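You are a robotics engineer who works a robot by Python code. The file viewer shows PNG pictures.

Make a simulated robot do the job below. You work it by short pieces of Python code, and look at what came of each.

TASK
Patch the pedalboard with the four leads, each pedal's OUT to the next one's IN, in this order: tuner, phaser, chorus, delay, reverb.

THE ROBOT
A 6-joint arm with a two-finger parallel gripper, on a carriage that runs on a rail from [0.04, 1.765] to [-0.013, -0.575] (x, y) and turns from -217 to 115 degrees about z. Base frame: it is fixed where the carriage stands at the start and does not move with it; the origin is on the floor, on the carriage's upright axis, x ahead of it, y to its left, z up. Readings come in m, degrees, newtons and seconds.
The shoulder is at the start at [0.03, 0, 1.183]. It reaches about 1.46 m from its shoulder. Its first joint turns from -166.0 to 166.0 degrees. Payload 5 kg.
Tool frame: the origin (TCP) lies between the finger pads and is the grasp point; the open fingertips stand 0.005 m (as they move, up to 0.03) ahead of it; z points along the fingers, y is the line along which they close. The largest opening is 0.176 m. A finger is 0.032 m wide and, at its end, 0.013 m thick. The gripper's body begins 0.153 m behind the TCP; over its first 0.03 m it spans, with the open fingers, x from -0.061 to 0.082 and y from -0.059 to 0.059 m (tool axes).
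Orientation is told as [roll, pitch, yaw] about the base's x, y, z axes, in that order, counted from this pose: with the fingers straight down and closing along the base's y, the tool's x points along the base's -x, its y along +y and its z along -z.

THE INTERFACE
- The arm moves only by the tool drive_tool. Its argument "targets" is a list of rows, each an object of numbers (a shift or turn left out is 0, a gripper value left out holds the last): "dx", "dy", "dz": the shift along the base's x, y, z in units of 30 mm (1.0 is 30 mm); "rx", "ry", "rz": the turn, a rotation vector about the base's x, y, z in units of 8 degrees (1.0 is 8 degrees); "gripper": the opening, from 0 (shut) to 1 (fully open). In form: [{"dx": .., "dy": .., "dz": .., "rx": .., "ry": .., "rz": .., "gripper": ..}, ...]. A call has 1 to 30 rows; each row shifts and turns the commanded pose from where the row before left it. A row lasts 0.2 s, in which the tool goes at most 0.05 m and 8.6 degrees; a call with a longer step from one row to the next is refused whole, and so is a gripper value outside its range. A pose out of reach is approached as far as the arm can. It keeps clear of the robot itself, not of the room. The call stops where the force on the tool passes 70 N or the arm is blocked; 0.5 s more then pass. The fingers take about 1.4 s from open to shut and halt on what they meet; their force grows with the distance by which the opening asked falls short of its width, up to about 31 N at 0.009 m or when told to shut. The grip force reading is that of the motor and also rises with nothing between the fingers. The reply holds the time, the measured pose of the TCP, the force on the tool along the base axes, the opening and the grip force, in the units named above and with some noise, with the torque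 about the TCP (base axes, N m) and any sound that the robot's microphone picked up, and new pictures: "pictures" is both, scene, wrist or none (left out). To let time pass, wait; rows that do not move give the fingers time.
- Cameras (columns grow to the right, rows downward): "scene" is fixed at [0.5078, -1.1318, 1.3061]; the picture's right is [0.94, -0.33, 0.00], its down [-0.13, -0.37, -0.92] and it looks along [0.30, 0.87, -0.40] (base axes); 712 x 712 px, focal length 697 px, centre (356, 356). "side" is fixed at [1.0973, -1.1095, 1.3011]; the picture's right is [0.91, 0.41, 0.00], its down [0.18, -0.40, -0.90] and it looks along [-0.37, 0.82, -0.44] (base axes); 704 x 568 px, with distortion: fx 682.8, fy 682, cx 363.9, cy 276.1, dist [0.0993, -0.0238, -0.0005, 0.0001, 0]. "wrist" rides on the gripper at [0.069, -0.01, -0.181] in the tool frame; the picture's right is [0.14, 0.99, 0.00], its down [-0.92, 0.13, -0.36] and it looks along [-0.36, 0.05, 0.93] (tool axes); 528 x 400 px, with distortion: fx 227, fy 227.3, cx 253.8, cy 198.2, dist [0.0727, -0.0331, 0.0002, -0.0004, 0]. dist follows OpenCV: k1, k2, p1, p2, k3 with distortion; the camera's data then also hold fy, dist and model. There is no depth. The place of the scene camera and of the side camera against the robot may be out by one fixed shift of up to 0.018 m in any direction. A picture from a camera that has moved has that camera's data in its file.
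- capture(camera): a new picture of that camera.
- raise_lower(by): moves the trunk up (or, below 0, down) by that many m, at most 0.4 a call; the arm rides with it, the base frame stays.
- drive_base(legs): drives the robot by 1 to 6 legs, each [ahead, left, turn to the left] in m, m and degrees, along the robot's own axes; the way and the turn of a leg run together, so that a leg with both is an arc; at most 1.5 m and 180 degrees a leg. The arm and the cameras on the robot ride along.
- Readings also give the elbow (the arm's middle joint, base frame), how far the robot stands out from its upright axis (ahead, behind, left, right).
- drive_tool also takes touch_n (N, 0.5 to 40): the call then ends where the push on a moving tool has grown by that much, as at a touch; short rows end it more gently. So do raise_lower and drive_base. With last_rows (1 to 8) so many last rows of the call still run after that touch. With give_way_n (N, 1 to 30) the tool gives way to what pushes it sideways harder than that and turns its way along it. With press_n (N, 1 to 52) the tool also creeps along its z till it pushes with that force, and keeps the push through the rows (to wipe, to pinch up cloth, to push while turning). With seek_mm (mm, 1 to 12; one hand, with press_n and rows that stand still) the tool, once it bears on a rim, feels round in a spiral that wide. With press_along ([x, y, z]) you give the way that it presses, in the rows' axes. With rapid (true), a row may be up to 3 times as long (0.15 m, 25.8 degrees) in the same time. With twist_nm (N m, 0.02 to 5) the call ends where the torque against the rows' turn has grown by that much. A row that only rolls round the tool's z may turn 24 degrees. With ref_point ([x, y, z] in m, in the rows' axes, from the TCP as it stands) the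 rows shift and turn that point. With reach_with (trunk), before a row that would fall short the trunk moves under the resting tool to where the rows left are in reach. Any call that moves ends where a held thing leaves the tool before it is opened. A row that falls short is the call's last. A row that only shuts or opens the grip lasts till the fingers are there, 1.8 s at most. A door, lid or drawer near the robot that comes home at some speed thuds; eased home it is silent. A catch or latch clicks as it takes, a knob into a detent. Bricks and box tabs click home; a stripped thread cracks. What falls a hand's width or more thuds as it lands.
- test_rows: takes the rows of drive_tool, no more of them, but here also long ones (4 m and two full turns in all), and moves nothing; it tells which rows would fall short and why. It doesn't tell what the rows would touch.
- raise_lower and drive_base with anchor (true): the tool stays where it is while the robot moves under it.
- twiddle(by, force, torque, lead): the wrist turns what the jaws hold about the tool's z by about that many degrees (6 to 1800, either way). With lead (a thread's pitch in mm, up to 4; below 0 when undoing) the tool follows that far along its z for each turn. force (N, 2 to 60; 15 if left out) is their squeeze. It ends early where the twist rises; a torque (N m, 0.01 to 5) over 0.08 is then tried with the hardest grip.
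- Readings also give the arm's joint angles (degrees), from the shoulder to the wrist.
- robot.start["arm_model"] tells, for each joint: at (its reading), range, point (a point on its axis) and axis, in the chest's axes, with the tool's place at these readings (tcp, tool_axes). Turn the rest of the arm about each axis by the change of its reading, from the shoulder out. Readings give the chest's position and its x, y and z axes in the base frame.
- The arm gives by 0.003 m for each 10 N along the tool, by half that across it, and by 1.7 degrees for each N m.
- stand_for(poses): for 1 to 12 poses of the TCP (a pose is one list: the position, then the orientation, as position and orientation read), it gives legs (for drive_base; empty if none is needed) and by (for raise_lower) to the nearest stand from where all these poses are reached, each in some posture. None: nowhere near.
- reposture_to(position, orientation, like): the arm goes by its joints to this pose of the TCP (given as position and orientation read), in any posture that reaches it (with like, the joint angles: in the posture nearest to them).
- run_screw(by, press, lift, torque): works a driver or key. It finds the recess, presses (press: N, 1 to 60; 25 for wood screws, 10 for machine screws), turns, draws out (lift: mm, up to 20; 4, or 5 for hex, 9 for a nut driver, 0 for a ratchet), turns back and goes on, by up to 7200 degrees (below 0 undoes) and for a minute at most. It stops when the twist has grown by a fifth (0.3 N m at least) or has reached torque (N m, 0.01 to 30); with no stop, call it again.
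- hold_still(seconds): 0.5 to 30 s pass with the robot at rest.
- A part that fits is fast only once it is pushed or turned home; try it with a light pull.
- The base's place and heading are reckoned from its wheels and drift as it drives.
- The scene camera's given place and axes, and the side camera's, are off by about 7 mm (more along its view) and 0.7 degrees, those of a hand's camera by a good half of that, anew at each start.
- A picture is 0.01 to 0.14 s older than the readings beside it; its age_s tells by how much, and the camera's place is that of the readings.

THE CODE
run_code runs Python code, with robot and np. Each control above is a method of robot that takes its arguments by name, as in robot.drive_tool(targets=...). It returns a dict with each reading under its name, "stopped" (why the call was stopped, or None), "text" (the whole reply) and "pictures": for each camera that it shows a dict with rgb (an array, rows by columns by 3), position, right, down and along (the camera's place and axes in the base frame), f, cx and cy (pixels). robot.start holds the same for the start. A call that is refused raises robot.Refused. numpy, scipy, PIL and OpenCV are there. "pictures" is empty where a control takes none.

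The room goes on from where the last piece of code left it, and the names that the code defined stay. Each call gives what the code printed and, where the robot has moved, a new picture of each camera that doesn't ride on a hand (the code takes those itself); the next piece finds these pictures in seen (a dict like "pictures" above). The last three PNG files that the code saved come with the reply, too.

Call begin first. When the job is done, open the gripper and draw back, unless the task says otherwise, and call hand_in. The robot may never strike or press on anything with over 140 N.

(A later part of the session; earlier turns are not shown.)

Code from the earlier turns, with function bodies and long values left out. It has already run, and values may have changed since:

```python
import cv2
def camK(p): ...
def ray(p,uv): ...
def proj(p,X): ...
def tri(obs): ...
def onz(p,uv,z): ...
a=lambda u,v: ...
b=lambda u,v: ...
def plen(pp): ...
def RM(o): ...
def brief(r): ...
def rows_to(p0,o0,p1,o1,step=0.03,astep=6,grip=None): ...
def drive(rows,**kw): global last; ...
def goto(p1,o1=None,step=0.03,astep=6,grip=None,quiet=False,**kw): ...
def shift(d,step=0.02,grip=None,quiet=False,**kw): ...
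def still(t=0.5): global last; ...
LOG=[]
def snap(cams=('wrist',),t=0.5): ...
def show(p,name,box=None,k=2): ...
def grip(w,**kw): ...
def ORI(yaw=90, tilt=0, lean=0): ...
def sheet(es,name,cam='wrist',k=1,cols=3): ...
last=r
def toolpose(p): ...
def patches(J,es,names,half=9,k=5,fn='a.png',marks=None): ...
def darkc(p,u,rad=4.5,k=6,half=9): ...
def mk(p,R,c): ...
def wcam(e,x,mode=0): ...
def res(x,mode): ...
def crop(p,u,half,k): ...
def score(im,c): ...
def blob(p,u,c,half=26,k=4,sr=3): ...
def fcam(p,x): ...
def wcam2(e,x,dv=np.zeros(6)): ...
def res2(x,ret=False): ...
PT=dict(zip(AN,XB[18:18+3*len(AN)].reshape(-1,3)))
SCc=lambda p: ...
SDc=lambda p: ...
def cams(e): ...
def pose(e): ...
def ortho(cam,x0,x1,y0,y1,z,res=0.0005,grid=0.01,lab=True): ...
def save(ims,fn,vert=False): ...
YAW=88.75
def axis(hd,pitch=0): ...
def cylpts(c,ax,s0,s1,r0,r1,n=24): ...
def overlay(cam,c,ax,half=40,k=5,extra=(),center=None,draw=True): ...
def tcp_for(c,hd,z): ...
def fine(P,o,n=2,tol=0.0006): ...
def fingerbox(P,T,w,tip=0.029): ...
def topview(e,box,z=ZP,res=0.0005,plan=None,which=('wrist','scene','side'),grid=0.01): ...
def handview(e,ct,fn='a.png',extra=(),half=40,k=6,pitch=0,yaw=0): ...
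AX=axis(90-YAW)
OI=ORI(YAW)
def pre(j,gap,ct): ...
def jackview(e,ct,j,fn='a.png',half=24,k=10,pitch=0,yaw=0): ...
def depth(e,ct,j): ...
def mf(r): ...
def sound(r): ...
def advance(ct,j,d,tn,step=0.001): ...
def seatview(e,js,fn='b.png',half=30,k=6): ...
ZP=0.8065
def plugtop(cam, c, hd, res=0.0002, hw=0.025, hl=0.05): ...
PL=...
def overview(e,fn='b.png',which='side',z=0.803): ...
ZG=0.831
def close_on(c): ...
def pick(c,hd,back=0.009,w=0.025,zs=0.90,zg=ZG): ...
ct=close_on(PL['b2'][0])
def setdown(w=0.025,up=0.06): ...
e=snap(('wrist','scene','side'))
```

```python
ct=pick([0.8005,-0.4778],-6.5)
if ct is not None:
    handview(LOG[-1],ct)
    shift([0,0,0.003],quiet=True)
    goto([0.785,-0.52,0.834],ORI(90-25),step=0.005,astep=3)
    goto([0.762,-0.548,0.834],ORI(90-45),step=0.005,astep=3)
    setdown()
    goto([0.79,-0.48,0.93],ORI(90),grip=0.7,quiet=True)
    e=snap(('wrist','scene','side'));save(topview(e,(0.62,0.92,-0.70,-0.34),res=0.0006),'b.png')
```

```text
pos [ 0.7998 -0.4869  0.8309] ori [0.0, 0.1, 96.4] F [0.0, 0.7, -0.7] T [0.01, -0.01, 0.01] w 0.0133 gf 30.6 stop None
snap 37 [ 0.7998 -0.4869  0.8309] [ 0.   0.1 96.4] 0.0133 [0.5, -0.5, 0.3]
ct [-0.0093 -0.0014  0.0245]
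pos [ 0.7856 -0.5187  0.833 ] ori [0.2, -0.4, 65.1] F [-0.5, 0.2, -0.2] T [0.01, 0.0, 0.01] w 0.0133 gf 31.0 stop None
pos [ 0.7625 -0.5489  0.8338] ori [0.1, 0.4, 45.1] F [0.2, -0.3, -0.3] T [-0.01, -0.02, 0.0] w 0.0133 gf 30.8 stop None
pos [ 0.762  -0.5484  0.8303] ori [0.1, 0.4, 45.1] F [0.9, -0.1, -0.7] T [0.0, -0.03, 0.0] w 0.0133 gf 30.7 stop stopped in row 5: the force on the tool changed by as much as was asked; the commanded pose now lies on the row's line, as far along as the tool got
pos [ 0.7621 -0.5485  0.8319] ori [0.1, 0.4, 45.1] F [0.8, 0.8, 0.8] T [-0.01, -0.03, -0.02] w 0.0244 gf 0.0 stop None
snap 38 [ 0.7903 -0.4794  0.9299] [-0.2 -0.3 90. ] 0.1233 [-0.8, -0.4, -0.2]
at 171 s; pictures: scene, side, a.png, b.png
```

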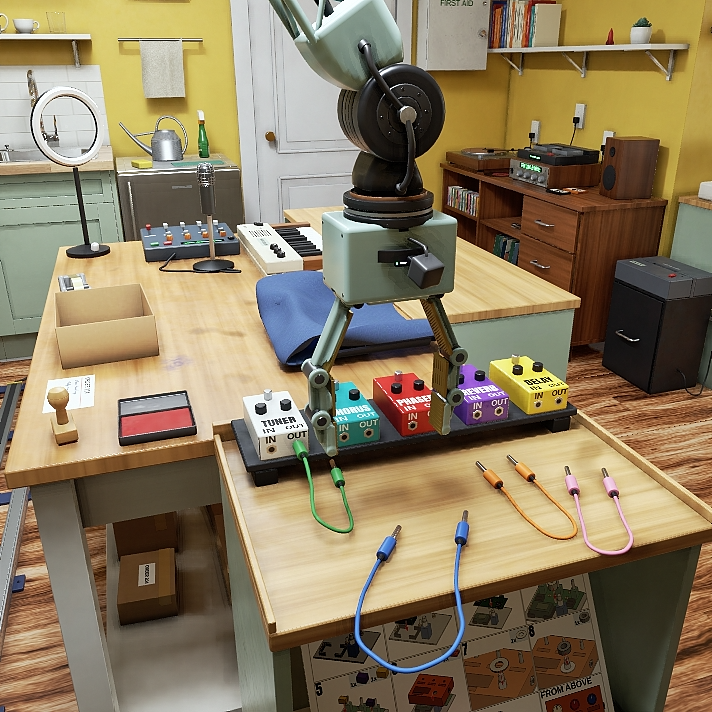

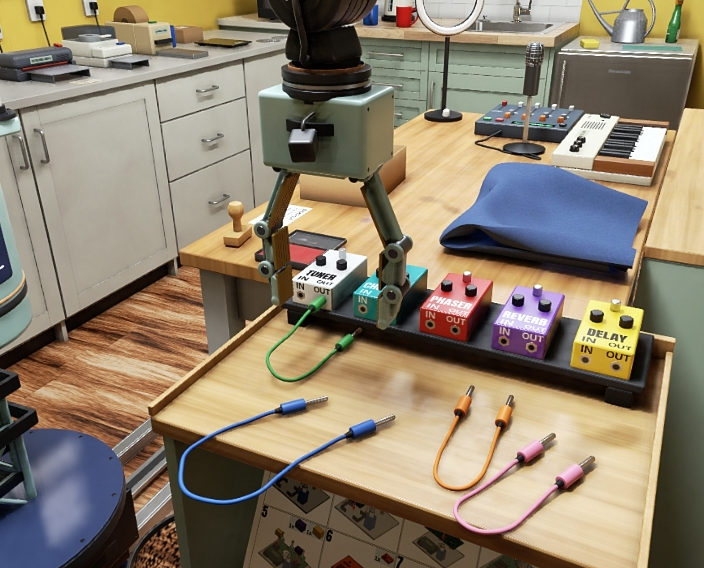

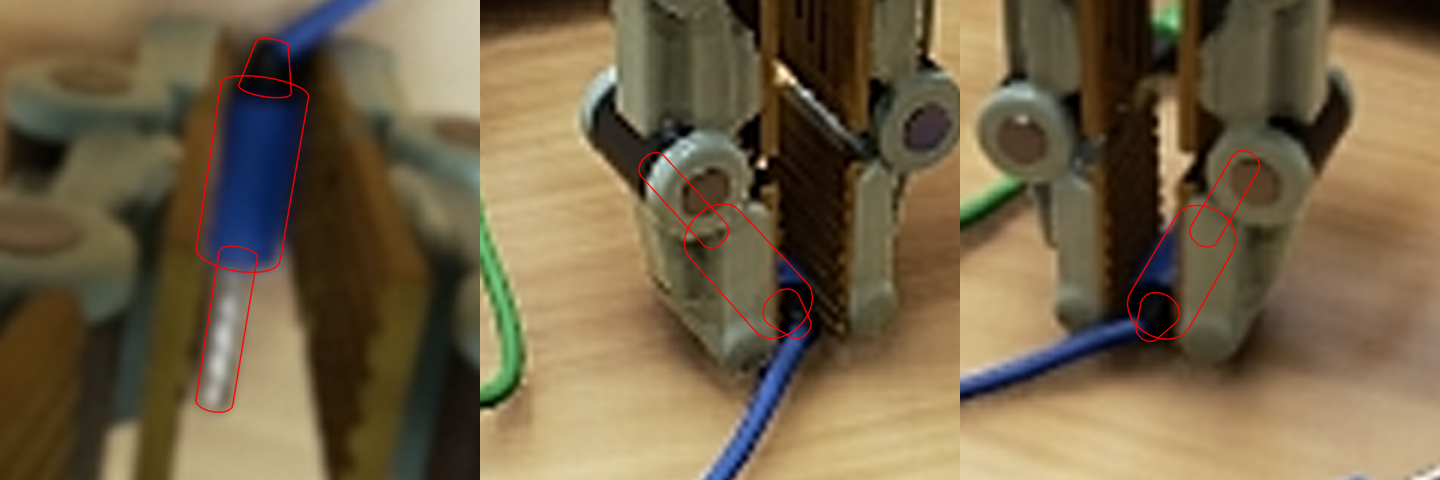

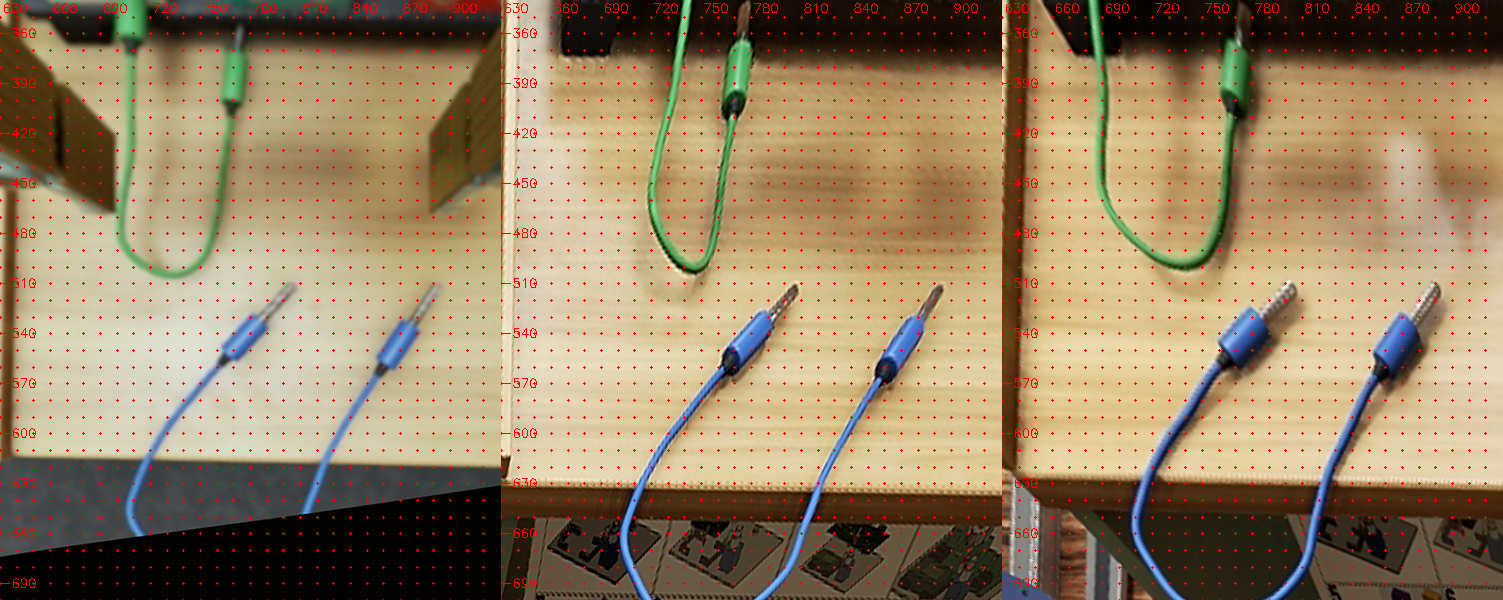

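```python
ct=pick(*PL['o1'])
if ct is not None:
    shift([0,0,0.004],quiet=True)
    goto([0.92,-0.435,0.835],ORI(90+15),step=0.005,astep=3)
    goto([0.828,-0.426,0.835],ORI(90+15),step=0.005,astep=3)
    setdown()
    goto([0.87,-0.47,0.93],ORI(90),grip=1,quiet=True)
    e=snap(('wrist','scene','side'));overview(e,'b.png','wrist')
```

```text
pos [ 0.9472 -0.4685  0.8309] ori [0.1, 0.0, 89.6] F [-0.5, 0.3, 0.1] T [0.01, -0.01, 0.01] w 0.0141 gf 30.5 stop None
snap 39 [ 0.9472 -0.4685  0.8309] [ 0.1  0.  89.6] 0.0141 [-0.2, -0.5, -0.9]
ct [-0.0096 -0.0007  0.0241]
pos [ 0.9187 -0.4353  0.8356] ori [0.1, -0.1, 104.6] F [-1.4, 0.6, 0.6] T [-0.06, -0.03, 0.03] w 0.0141 gf 30.5 stop None
pos [ 0.8284 -0.4257  0.836 ] ori [-0.3, 0.1, 105.3] F [0.3, 0.1, -0.3] T [-0.03, 0.0, 0.02] w 0.0141 gf 31.1 stop None
pos [ 0.8274 -0.4252  0.8307] ori [-0.2, 0.1, 105.3] F [-0.5, 0.5, 2.5] T [-0.03, 0.03, 0.01] w 0.0141 gf 30.9 stop None
pos [ 0.828  -0.426   0.8294] ori [-0.2, 0.0, 105.3] F [0.2, -0.2, 0.4] T [0.01, 0.01, 0.05] w 0.0245 gf 0.0 stop None
snap 40 [ 0.8677 -0.4707  0.9298] [ 0.1  0.2 90. ] 0.1761 [-0.3, 0.0, 0.1]
at 193 s; pictures: scene, side, b.png
```

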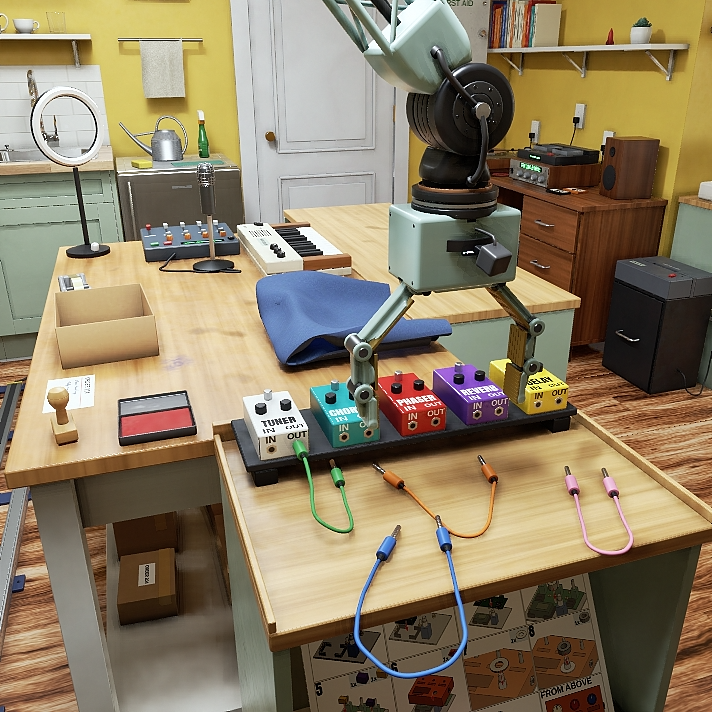

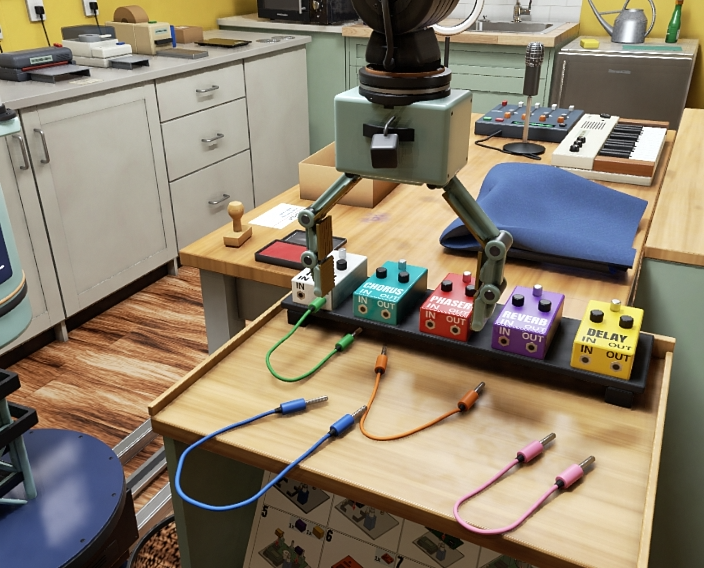

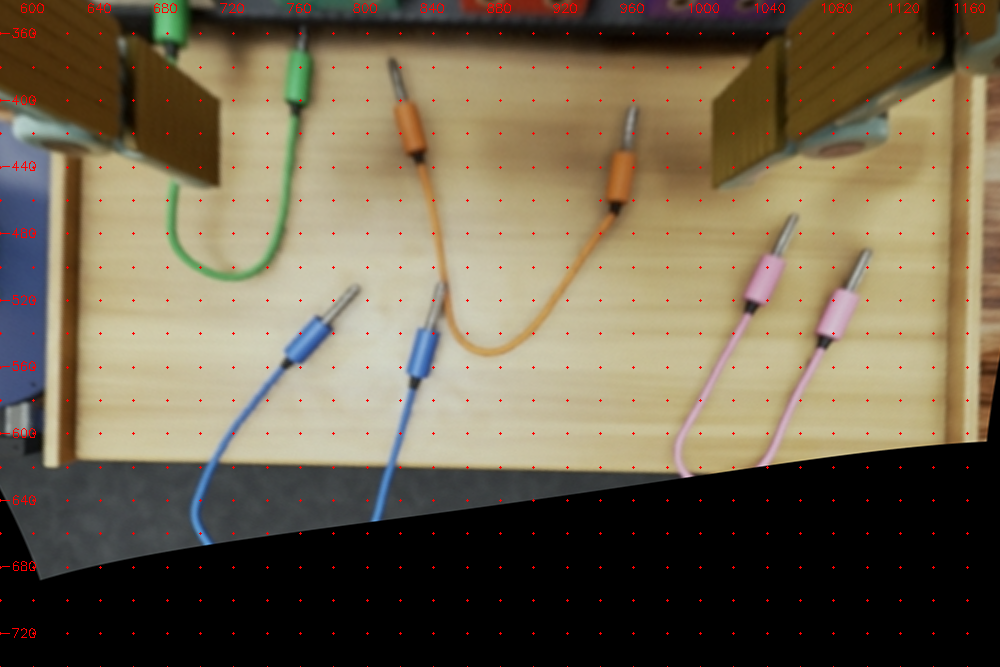

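```python
c=np.array([0.7607,-0.3855]);hd=4
save([plugtop(cams(LOG[i])[n],c,hd) for i,n in((40,'wrist'),(38,'wrist'),(33,'wrist'),(40,'side'),(40,'scene'))],'b.png')
def pick_slide(c,hd,slide=0.03,back=0.010,w=0.023,zs=0.90,zg=ZG):
    o=ORI(90-hd);P=np.array([c[0],c[1],0.])-axis(hd)*back;Q=P-axis(hd)*slide
    goto([Q[0],Q[1],zs],o,grip=w/0.176,quiet=True);fine(np.array([Q[0],Q[1],zs]),o,n=1)
    r=goto([Q[0],Q[1],zg+0.004],o,step=0.005,touch_n=4,quiet=True)
    if r['stopped']: brief(r);return None
    fine(np.array([Q[0],Q[1],zg+0.002]),o,n=1)
    r=shift(axis(hd)*slide,step=0.003,touch_n=3,quiet=True)
    if r['stopped']: brief(r);return None
    fine(np.array([P[0],P[1],zg]),o,n=1)
    return close_on(c)
ct=pick_slide(c,hd)
if ct is not None: handview(LOG[-1],ct)
```

```text
pos [ 0.7596 -0.3984  0.8318] ori [0.3, 0.1, 86.2] F [0.4, 0.6, -0.7] T [-0.02, 0.01, 0.01] w 0.0226 gf 0.1 stop stopped in row 10: the force on the tool changed by as much as was asked; the commanded pose now lies on the row's line, as far along as the tool got
at 203 s; pictures: scene, side, b.png
```

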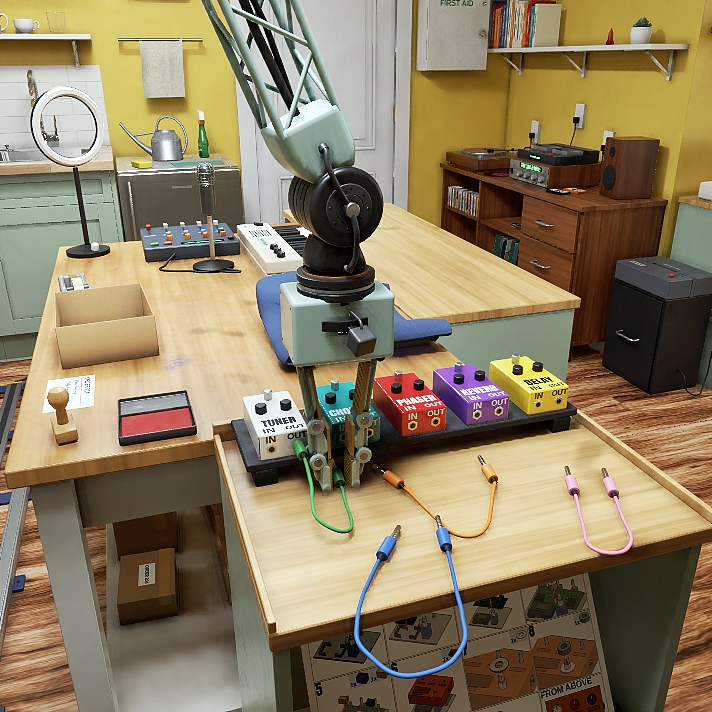

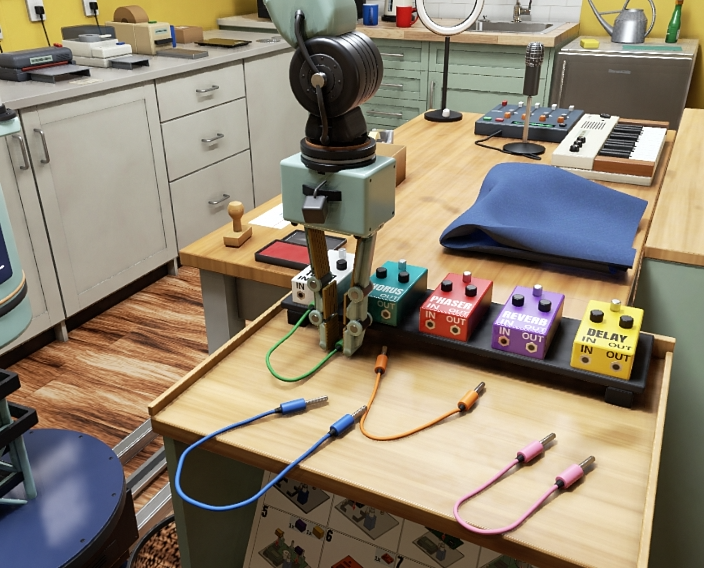

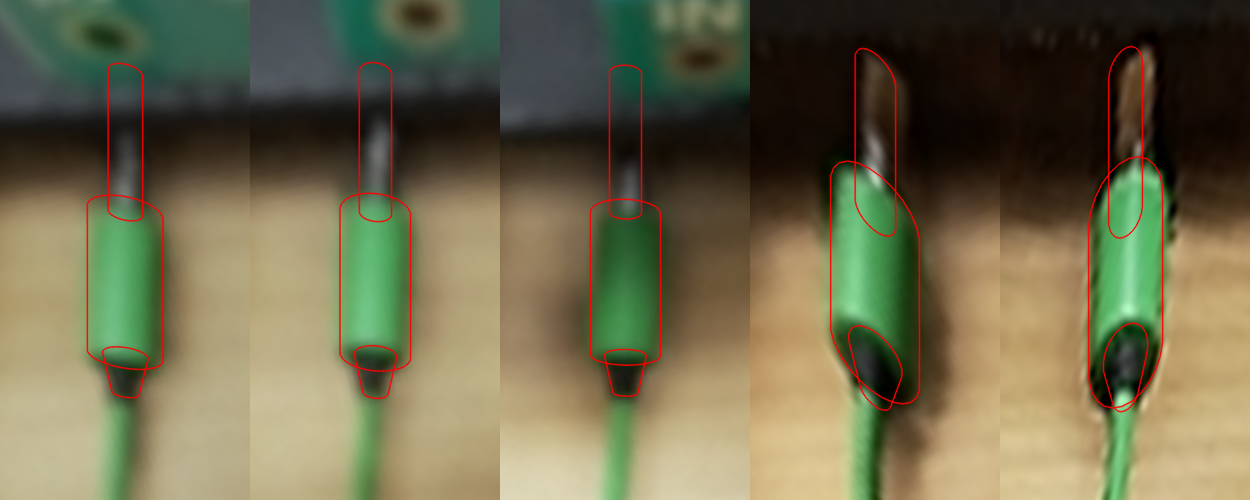

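```python
shift([0,-0.001,-0.0005])
ct=close_on(c);handview(LOG[-1],ct)
shift([0,0,0.002],quiet=True)
shift([0.0,-0.04,0],step=0.005)
shift([0,0,0.03],step=0.006)
e=snap(('wrist','scene','side'));handview(e,ct,'b.png')
```

```text
pos [ 0.7589 -0.3984  0.8307] ori [0.3, 0.0, 86.1] F [-0.7, -0.5, -0.7] T [0.02, 0.04, -0.03] w 0.0226 gf 0.0 stop None
pos [ 0.7589 -0.3983  0.8307] ori [0.3, 0.0, 86.1] F [0.2, 0.8, -0.1] T [-0.01, 0.01, 0.0] w 0.0135 gf 30.6 stop None
snap 41 [ 0.7589 -0.3983  0.8307] [ 0.3  0.  86.1] 0.0135 [0.0, 0.1, 0.2]
ct [-0.0133 -0.0012  0.0241]
pos [ 0.7587 -0.4368  0.8339] ori [0.3, -0.2, 86.1] F [0.5, 0.4, 0.8] T [0.09, 0.03, -0.02] w 0.0135 gf 30.0 stop None
pos [ 0.7584 -0.4386  0.8628] ori [0.2, 0.1, 86.0] F [-0.5, -0.2, 0.1] T [-0.02, 0.0, -0.03] w 0.0135 gf 30.0 stop None
snap 42 [ 0.7592 -0.4374  0.8626] [ 0.3  0.1 86. ] 0.0135 [0.4, 0.2, 0.0]
at 209 s; pictures: scene, side, a.png, b.png
```

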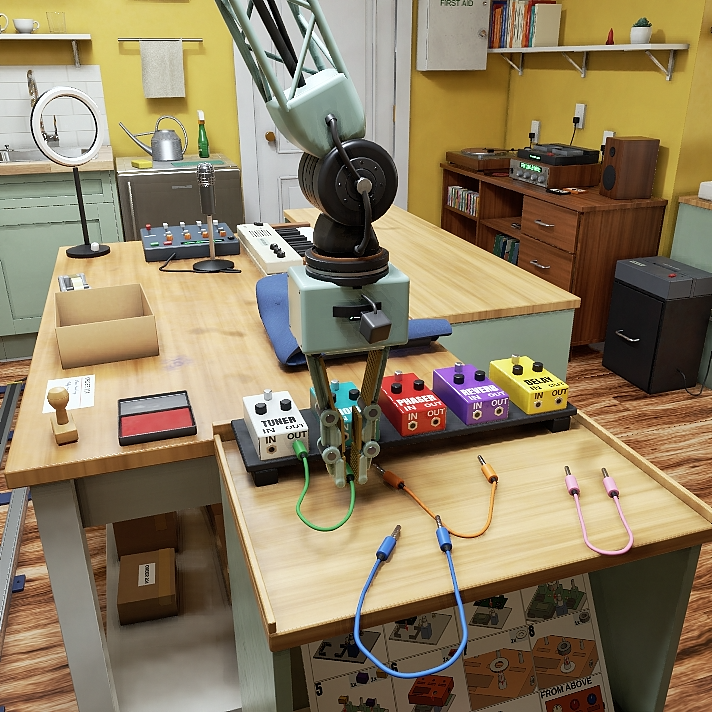

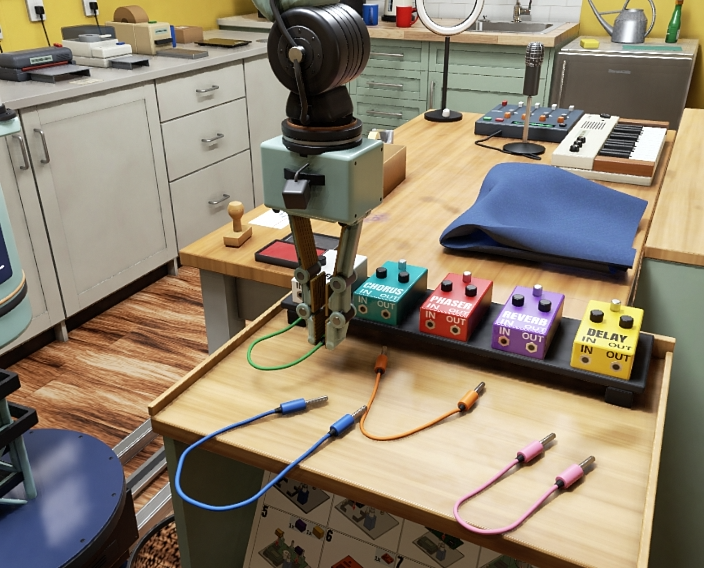

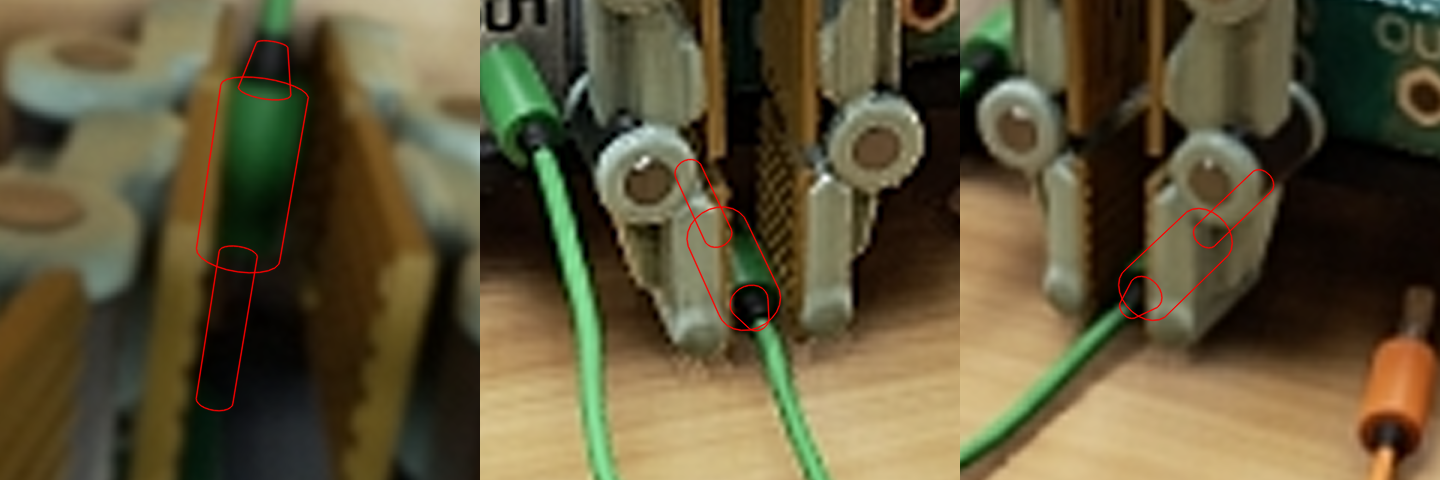

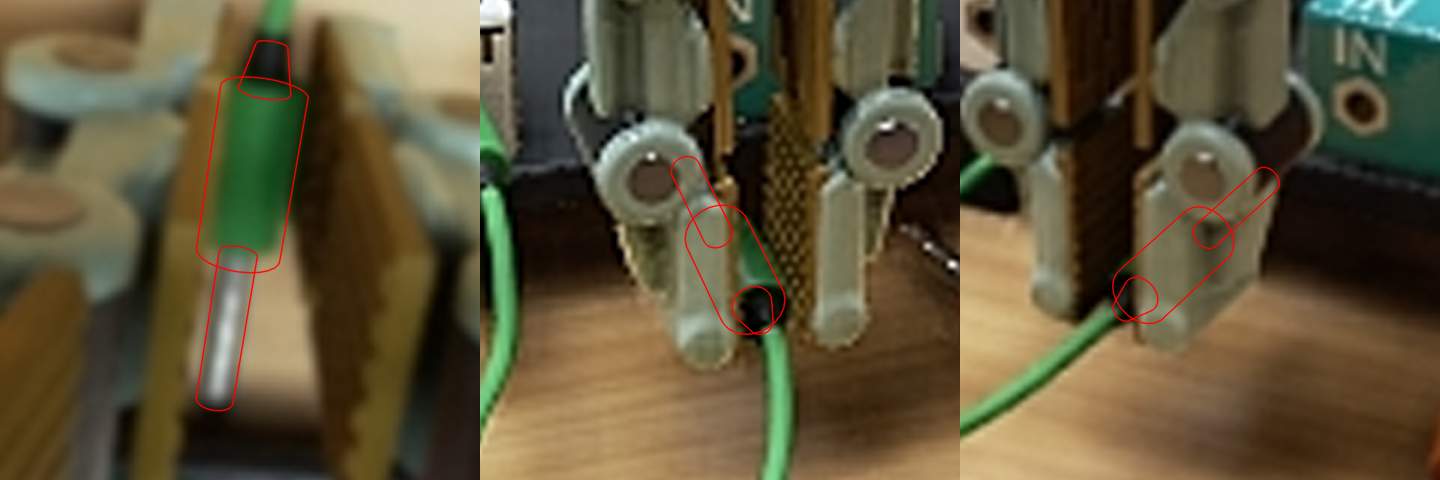

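```python
def lineup(j,ct,via=None):
    P=pre(j,0.018,ct)
    goto(P,OI,step=0.008,astep=3)
    P=pre(j,0.005,ct);goto(P,OI,step=0.005,quiet=True);fine(P,OI,n=3,tol=0.0005)
    e=snap(('wrist','scene','side'));jackview2(e,ct,j)
def jackview2(e,ct,j,fn='a.png',half=24,k=10):
    P,T=pose(e);ax=T@np.array([-1.,0,0]);cc=P+T@ct;tip=cc+ax*0.041
    print('depth',depth(e,ct,j));cs=cams(e)
    save([overlay(cs['wrist'],cc,ax,half=half,k=k,extra=[PT[j]],center=tip-ax*0.004,draw=dr) for dr in (True,False)]+[overlay(cs['side'],cc,ax,half=40,k=6,extra=[PT[j]])],fn)
ct=np.array([-0.0123,0.0003,0.0228])
shift([0,0,0.012],quiet=True)
lineup('pIN',ct)
```

```text
pos [ 0.8731 -0.4397  0.8778] ori [-0.4, 0.1, 88.5] F [-0.7, -0.1, 0.2] T [0.0, -0.05, -0.02] w 0.0135 gf 30.5 stop None
snap 43 [ 0.8748 -0.4276  0.8753] [ 0.   0.1 88.5] 0.0135 [-1.0, -0.4, -0.3]
depth [ 0.8 -5.8  0.9]
at 218 s; pictures: scene, side, a.png
```

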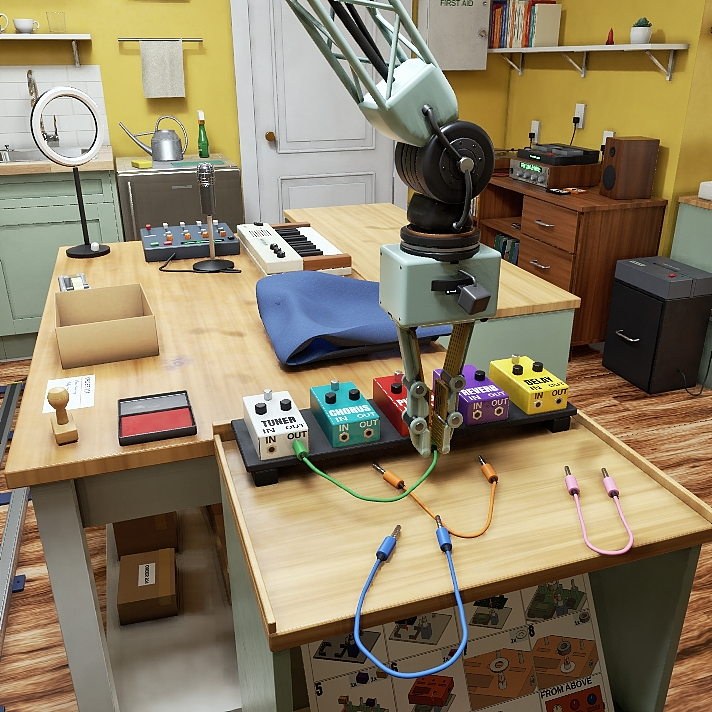

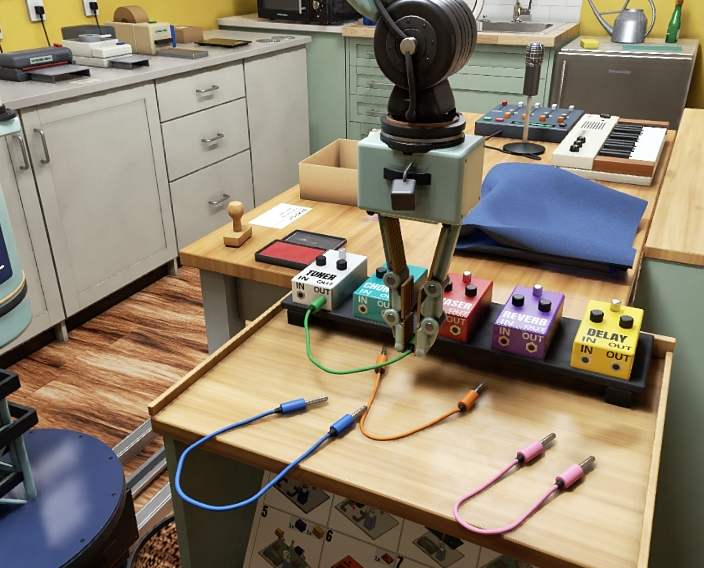

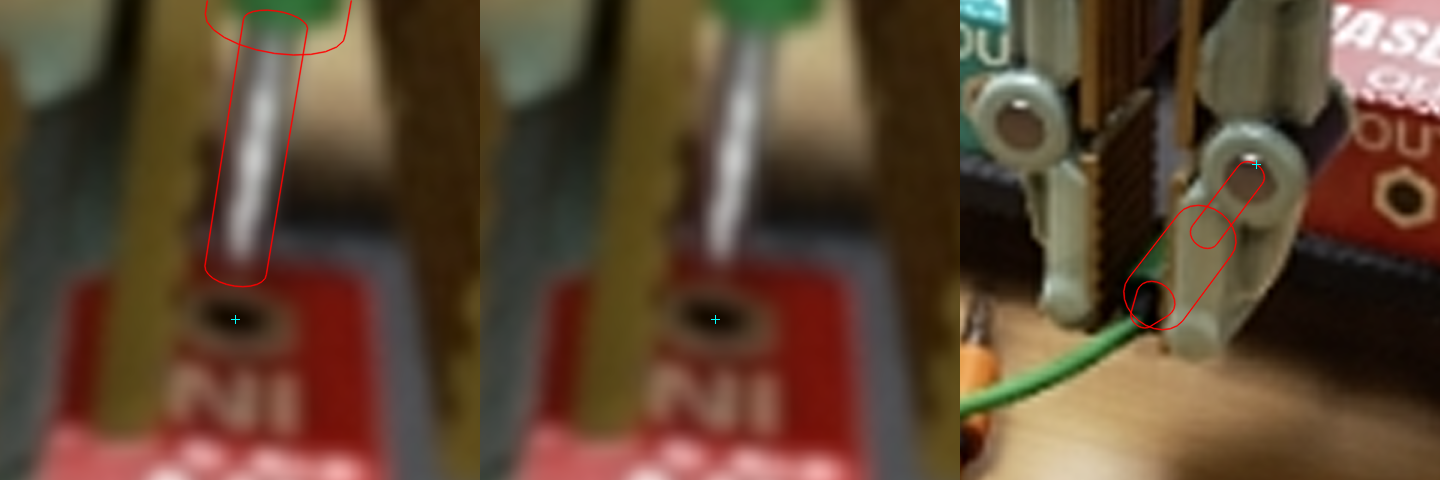

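```python
def insert(j,ct,fmax=14,dmax=32):
    still(0.8);snapd=False;dd=[0,-5,0];fails=0
    for i in range(24):
        d=0.004 if dd[1]<20 else (0.002 if not snapd else 0.001)
        dd,st,so=advance(ct,j,d,5 if dd[1]<8 else 9,step=0.001 if dd[1]<20 else 0.0005)
        snapd|=bool(so);Fa=-(mf(last)@AX)
        if st: fails+=1
        if Fa>fmax or dd[1]>dmax or fails>=3 or (dd[1]<5 and Fa>4) or (st and snapd): break
    return snapd,dd
print(insert('pIN',ct))
e=snap(('wrist','scene','side'));jackview2(e,ct,'pIN')
```

```text
depth [ 0.7 -0.3  1.6] Fend [-0.3, 0.2, -0.2] F [-0.03  0.08 -0.13] T [-0.02, -0.01, -0.04] w 0.0135  [] []
depth [1.2 3.  1.2] Fend [0.1, 0.1, 0.6] F [-0.68  0.01 -0.29] T [-0.01, -0.03, 0.03] w 0.0135  [] []
depth [-0.6  6.   1.6] Fend [-0.8, 0.2, 0.0] F [ 0.05 -0.01 -0.18] T [-0.01, 0.01, -0.01] w 0.0135  [] []
depth [ 0.1 10.2  1.3] Fend [-1.1, -0.3, 0.4] F [-0.91 -0.02 -0.17] T [0.01, 0.05, 0.06] w 0.0135  [] []
depth [ 0.4 14.1  1.5] Fend [0.3, -3.4, -0.8] F [ 0.8  -2.56 -0.66] T [-0.08, -0.02, -0.01] w 0.0135  [] []
depth [-0.7 17.2  1. ] Fend [2.1, -3.6, 0.1] F [ 1.68 -2.81 -0.53] T [-0.07, 0.0, -0.08] w 0.0135  [] []
depth [ 0.  19.8  1.7] Fend [0.1, -7.8, 0.3] F [ 0.17 -8.37  0.  ] T [-0.2, 0.0, -0.03] w 0.0135  [] []
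depth [ 0.1 24.9  1.3] Fend [-0.6, -8.6, 0.5] F [-0.83 -8.76 -0.01] T [-0.17, 0.04, -0.01] w 0.0135  [] []
depth [ 0.4 26.1  1.4] Fend [-1.1, -9.4, 1.8] F [-0.15 -9.1   2.12] T [-0.11, -0.01, -0.02] w 0.0135  [] []
depth [ 0.2 28.6  2.3] Fend [-0.2, -8.8, -0.5] F [ 0.38 -8.53 -0.01] T [-0.21, -0.03, -0.05] w 0.0135  [] []
depth [ 0.1 30.5  1.3] Fend [-0.7, -9.1, -0.3] F [ 0.03 -9.01 -0.26] T [-0.23, -0.01, -0.02] w 0.0135  ['heard: snap'] []
depth [ 0.1 30.5  1.3] Fend [0.4, -9.0, 0.1] F [ 0.82 -9.11 -0.11] T [-0.19, -0.03, -0.05] w 0.0135  [] []
depth [ 0.1 30.8  1.3] Fend [0.8, -12.2, -0.7] F [  0.23 -11.16   0.23] T [-0.21, -0.01, -0.03] w 0.0135  [] []
depth [-0.5 31.3 -0.1] Fend [0.9, -15.4, -0.7] F [  1.55 -15.85  -0.08] T [-0.32, -0.01, -0.06] w 0.0135  [] []
(True, array([-0.5, 31.3, -0.1]))
snap 44 [ 0.8742 -0.391   0.8749] [-0.2  0.5 88.5] 0.0135 [1.8, -16.2, -0.6]
depth [-0.5 31.3 -0.1]
at 249 s; pictures: scene, side, a.png
```

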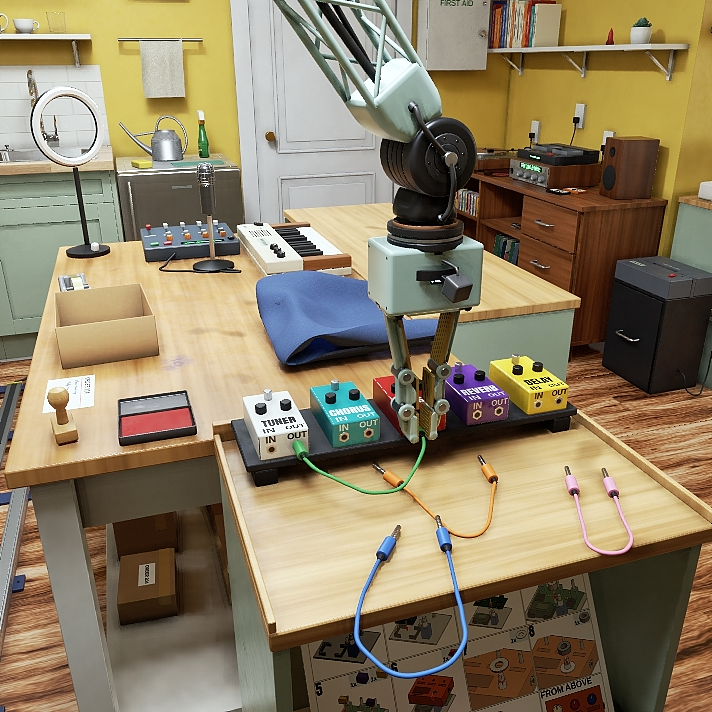

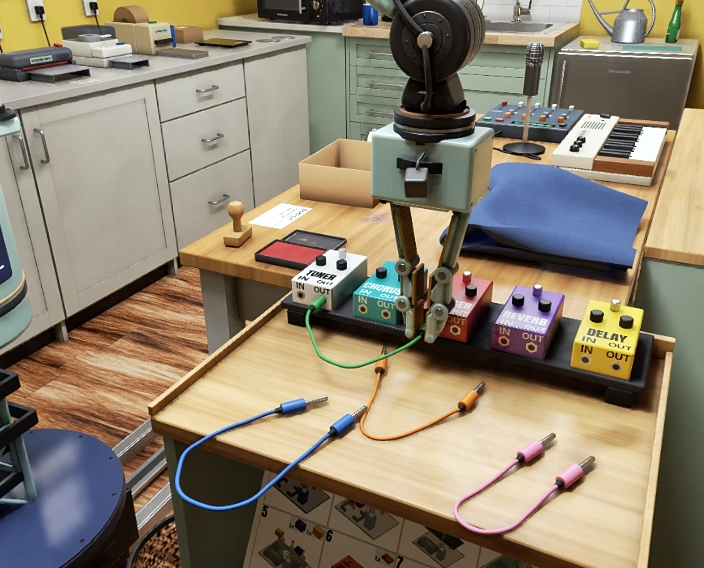

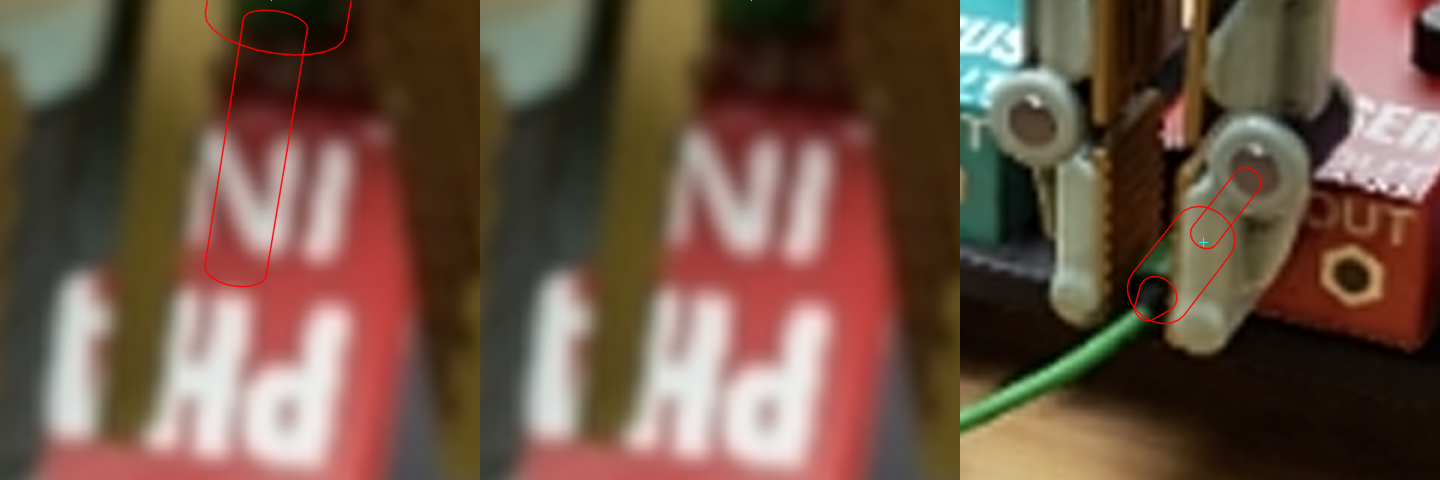

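```python
def release(w=0.022,up=0.055):
    F=mf(last);shift(AX*min(0,(F@AX)+2)*0.00016,quiet=True);still(0.5);print('relaxed',mf(last))
    grip(w);r=shift([0,0,up],step=0.005,touch_n=4);return r
release()
goto([0.85,-0.45,0.94],ORI(YAW),grip=0.9,quiet=True)
e=snap(('wrist','scene','side'));save(topview(e,(0.70,1.0,-0.60,-0.34),res=0.0006),'a.png')
seatview(e,['tOUT','pIN'])
```

```text
relaxed [ 1.89 -9.49 -0.6 ]
pos [ 0.8745 -0.3913  0.8747] ori [0.2, 0.2, 88.6] F [0.5, -0.4, -0.8] T [-0.06, 0.02, -0.01] w 0.0213 gf 0.0 stop None
pos [ 0.8745 -0.3893  0.9316] ori [-0.1, -0.3, 88.7] F [-0.1, 0.2, -0.3] T [-0.03, -0.01, 0.0] w 0.0213 gf 0.1 stop None
snap 45 [ 0.8489 -0.4512  0.9401] [ 0.3  0.  88.8] 0.1579 [0.4, -0.1, 0.8]
at 256 s; pictures: scene, side, a.png, b.png
```

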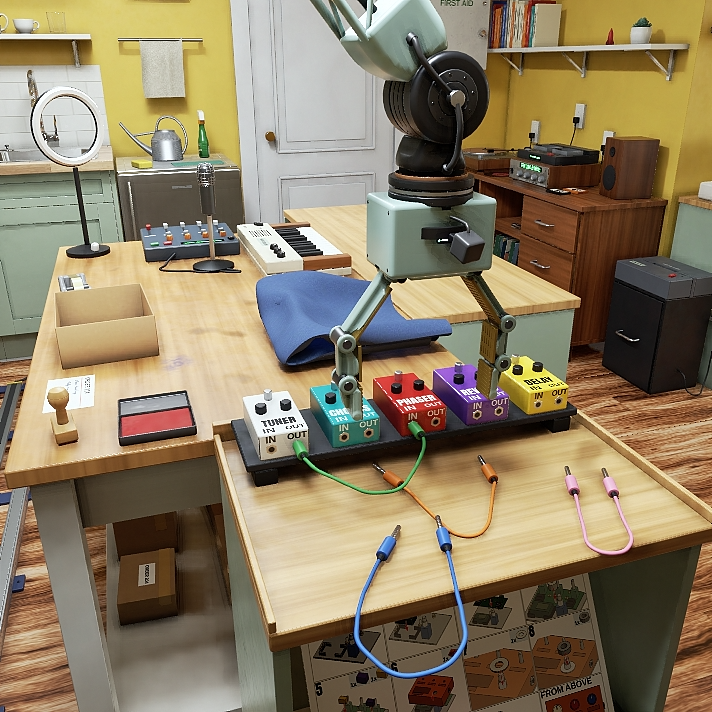

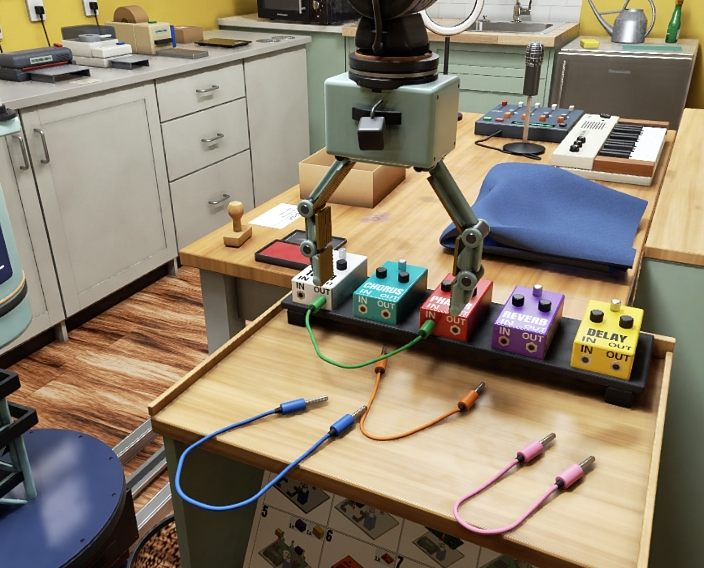

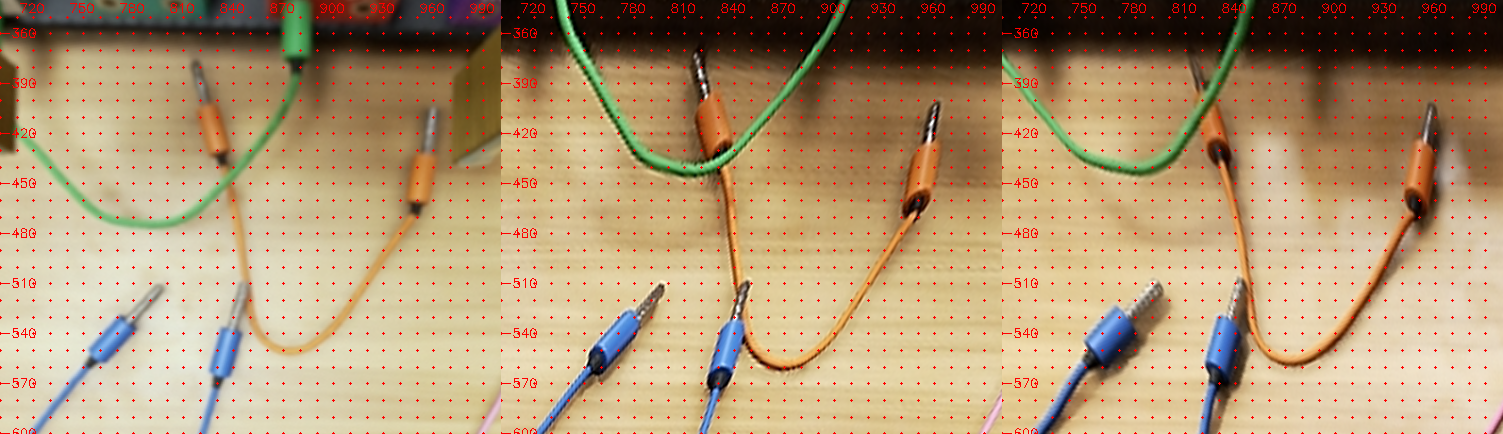

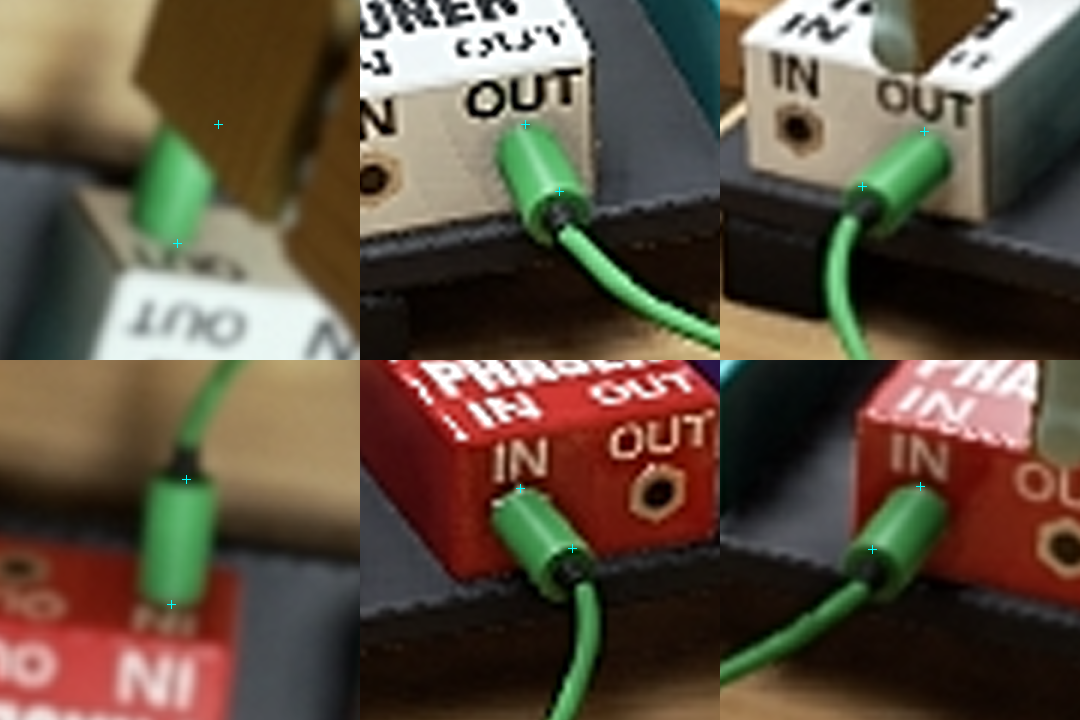

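```python
def cmask(im,c):
    hsv=cv2.cvtColor(im,cv2.COLOR_RGB2HSV);h,s_,v=[hsv[...,i].astype(int) for i in range(3)]
    m={'g':(h>42)&(h<75)&(s_>70)&(v>60),'b':(h>100)&(h<120)&(s_>70)&(v>60),'o':(h>7)&(h<17)&(s_>150)&(v>110),'p':((h>155)|(h<2))&(s_>40)&(s_<130)&(v>120)}[c]
    return cv2.dilate(m.astype(np.uint8),np.ones((2,2),np.uint8))
def carve(e,c,box=(0.66,1.15,-0.62,-0.385),d=0.002):
    g=np.mgrid[box[0]:box[1]:d,box[2]:box[3]:d,0.798:0.875:d].reshape(3,-1).T
    for cam in cams(e).values():
        m=cmask(cam['rgb'],c);U=np.round(proj(cam,g)).astype(int)
        ok=(U[:,0]>=0)&(U[:,1]>=0)&(U[:,0]<m.shape[1])&(U[:,1]<m.shape[0]);g=g[ok];U=U[ok]
        g=g[m[U[:,1],U[:,0]]>0]
        if len(g)<2:break
    return g
def planplot(e,cols,plans,box,fn='a.png',res=0.0004):
    im=ortho(cams(e)['wrist'],*box,ZP,res);im=(im*0.45+120).astype(np.uint8)
    px=lambda q:np.c_[(q[:,0]-box[0])/res,(box[3]-q[:,1])/res].round().astype(np.int32)
    for c_ in cols:
        g=carve(e,c_)
        for q,z in zip(px(g),g[:,2]):
            col=cv2.applyColorMap(np.uint8([[np.clip((z-0.80)/0.06,0,1)*255]]),cv2.COLORMAP_JET)[0,0][::-1]
            cv2.circle(im,tuple(int(t) for t in q),2,tuple(int(t) for t in col),-1)
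    for P,hd,w in plans:
        T=RM(ORI(90-hd));P=np.array([P[0],P[1],0.83])
        for q in fingerbox(P,T,w):cv2.polylines(im,[px(q)],True,(0,0,255),1)
        for sg in(-1,1):
            q=np.array([P+T@[x,sg*y,0] for x,y in((-.023,w/2+.006),(.023,w/2+.006),(.023,w/2+.0275),(-.023,w/2+.0275))]);cv2.polylines(im,[px(q)],True,(0,0,0),1)
    save(im,fn)
c=np.array([0.8272,-0.4168]);hd=-15.5
planplot(e,'g',[(c-axis(hd)[:2]*0.007,hd,0.022)],(0.70,1.0,-0.58,-0.35))
c2=np.array([0.9532,-0.4445]);hd2=9.5
save([plugtop(cams(e)[n],cc,h) for cc,h in((c,hd),(c2,hd2)) for n in ('wrist','side','scene')],'b.png')
# knuckle geometry from snap 42
E=LOG[42];cs=cams(E);P,T=pose(E);cc=P+T@np.array([-0.0133,0.0003,0.0241]);ax=T@[-1,0,0]
us=proj(cs['scene'],cc+ax*.01);ud=proj(cs['side'],cc+ax*.01)
for A,B in(((652,177),(1005,121)),((890,143),(1208,175))):
    X,er=tri([(cs['scene'],us+(np.array(A)-[480,0])/6-40),(cs['side'],ud+(np.array(B)-[960,0])/6-40)]);print(T.T@(X-P),er)
```

```text
[ 0.0178  0.0239 -0.0187] [0.0006670756472340718, 0.0006670756472341041]
[ 0.0175 -0.0247 -0.0186] [0.0008229747701140018, 0.0008229747701138621]
at 256 s; pictures: a.png, b.png
```

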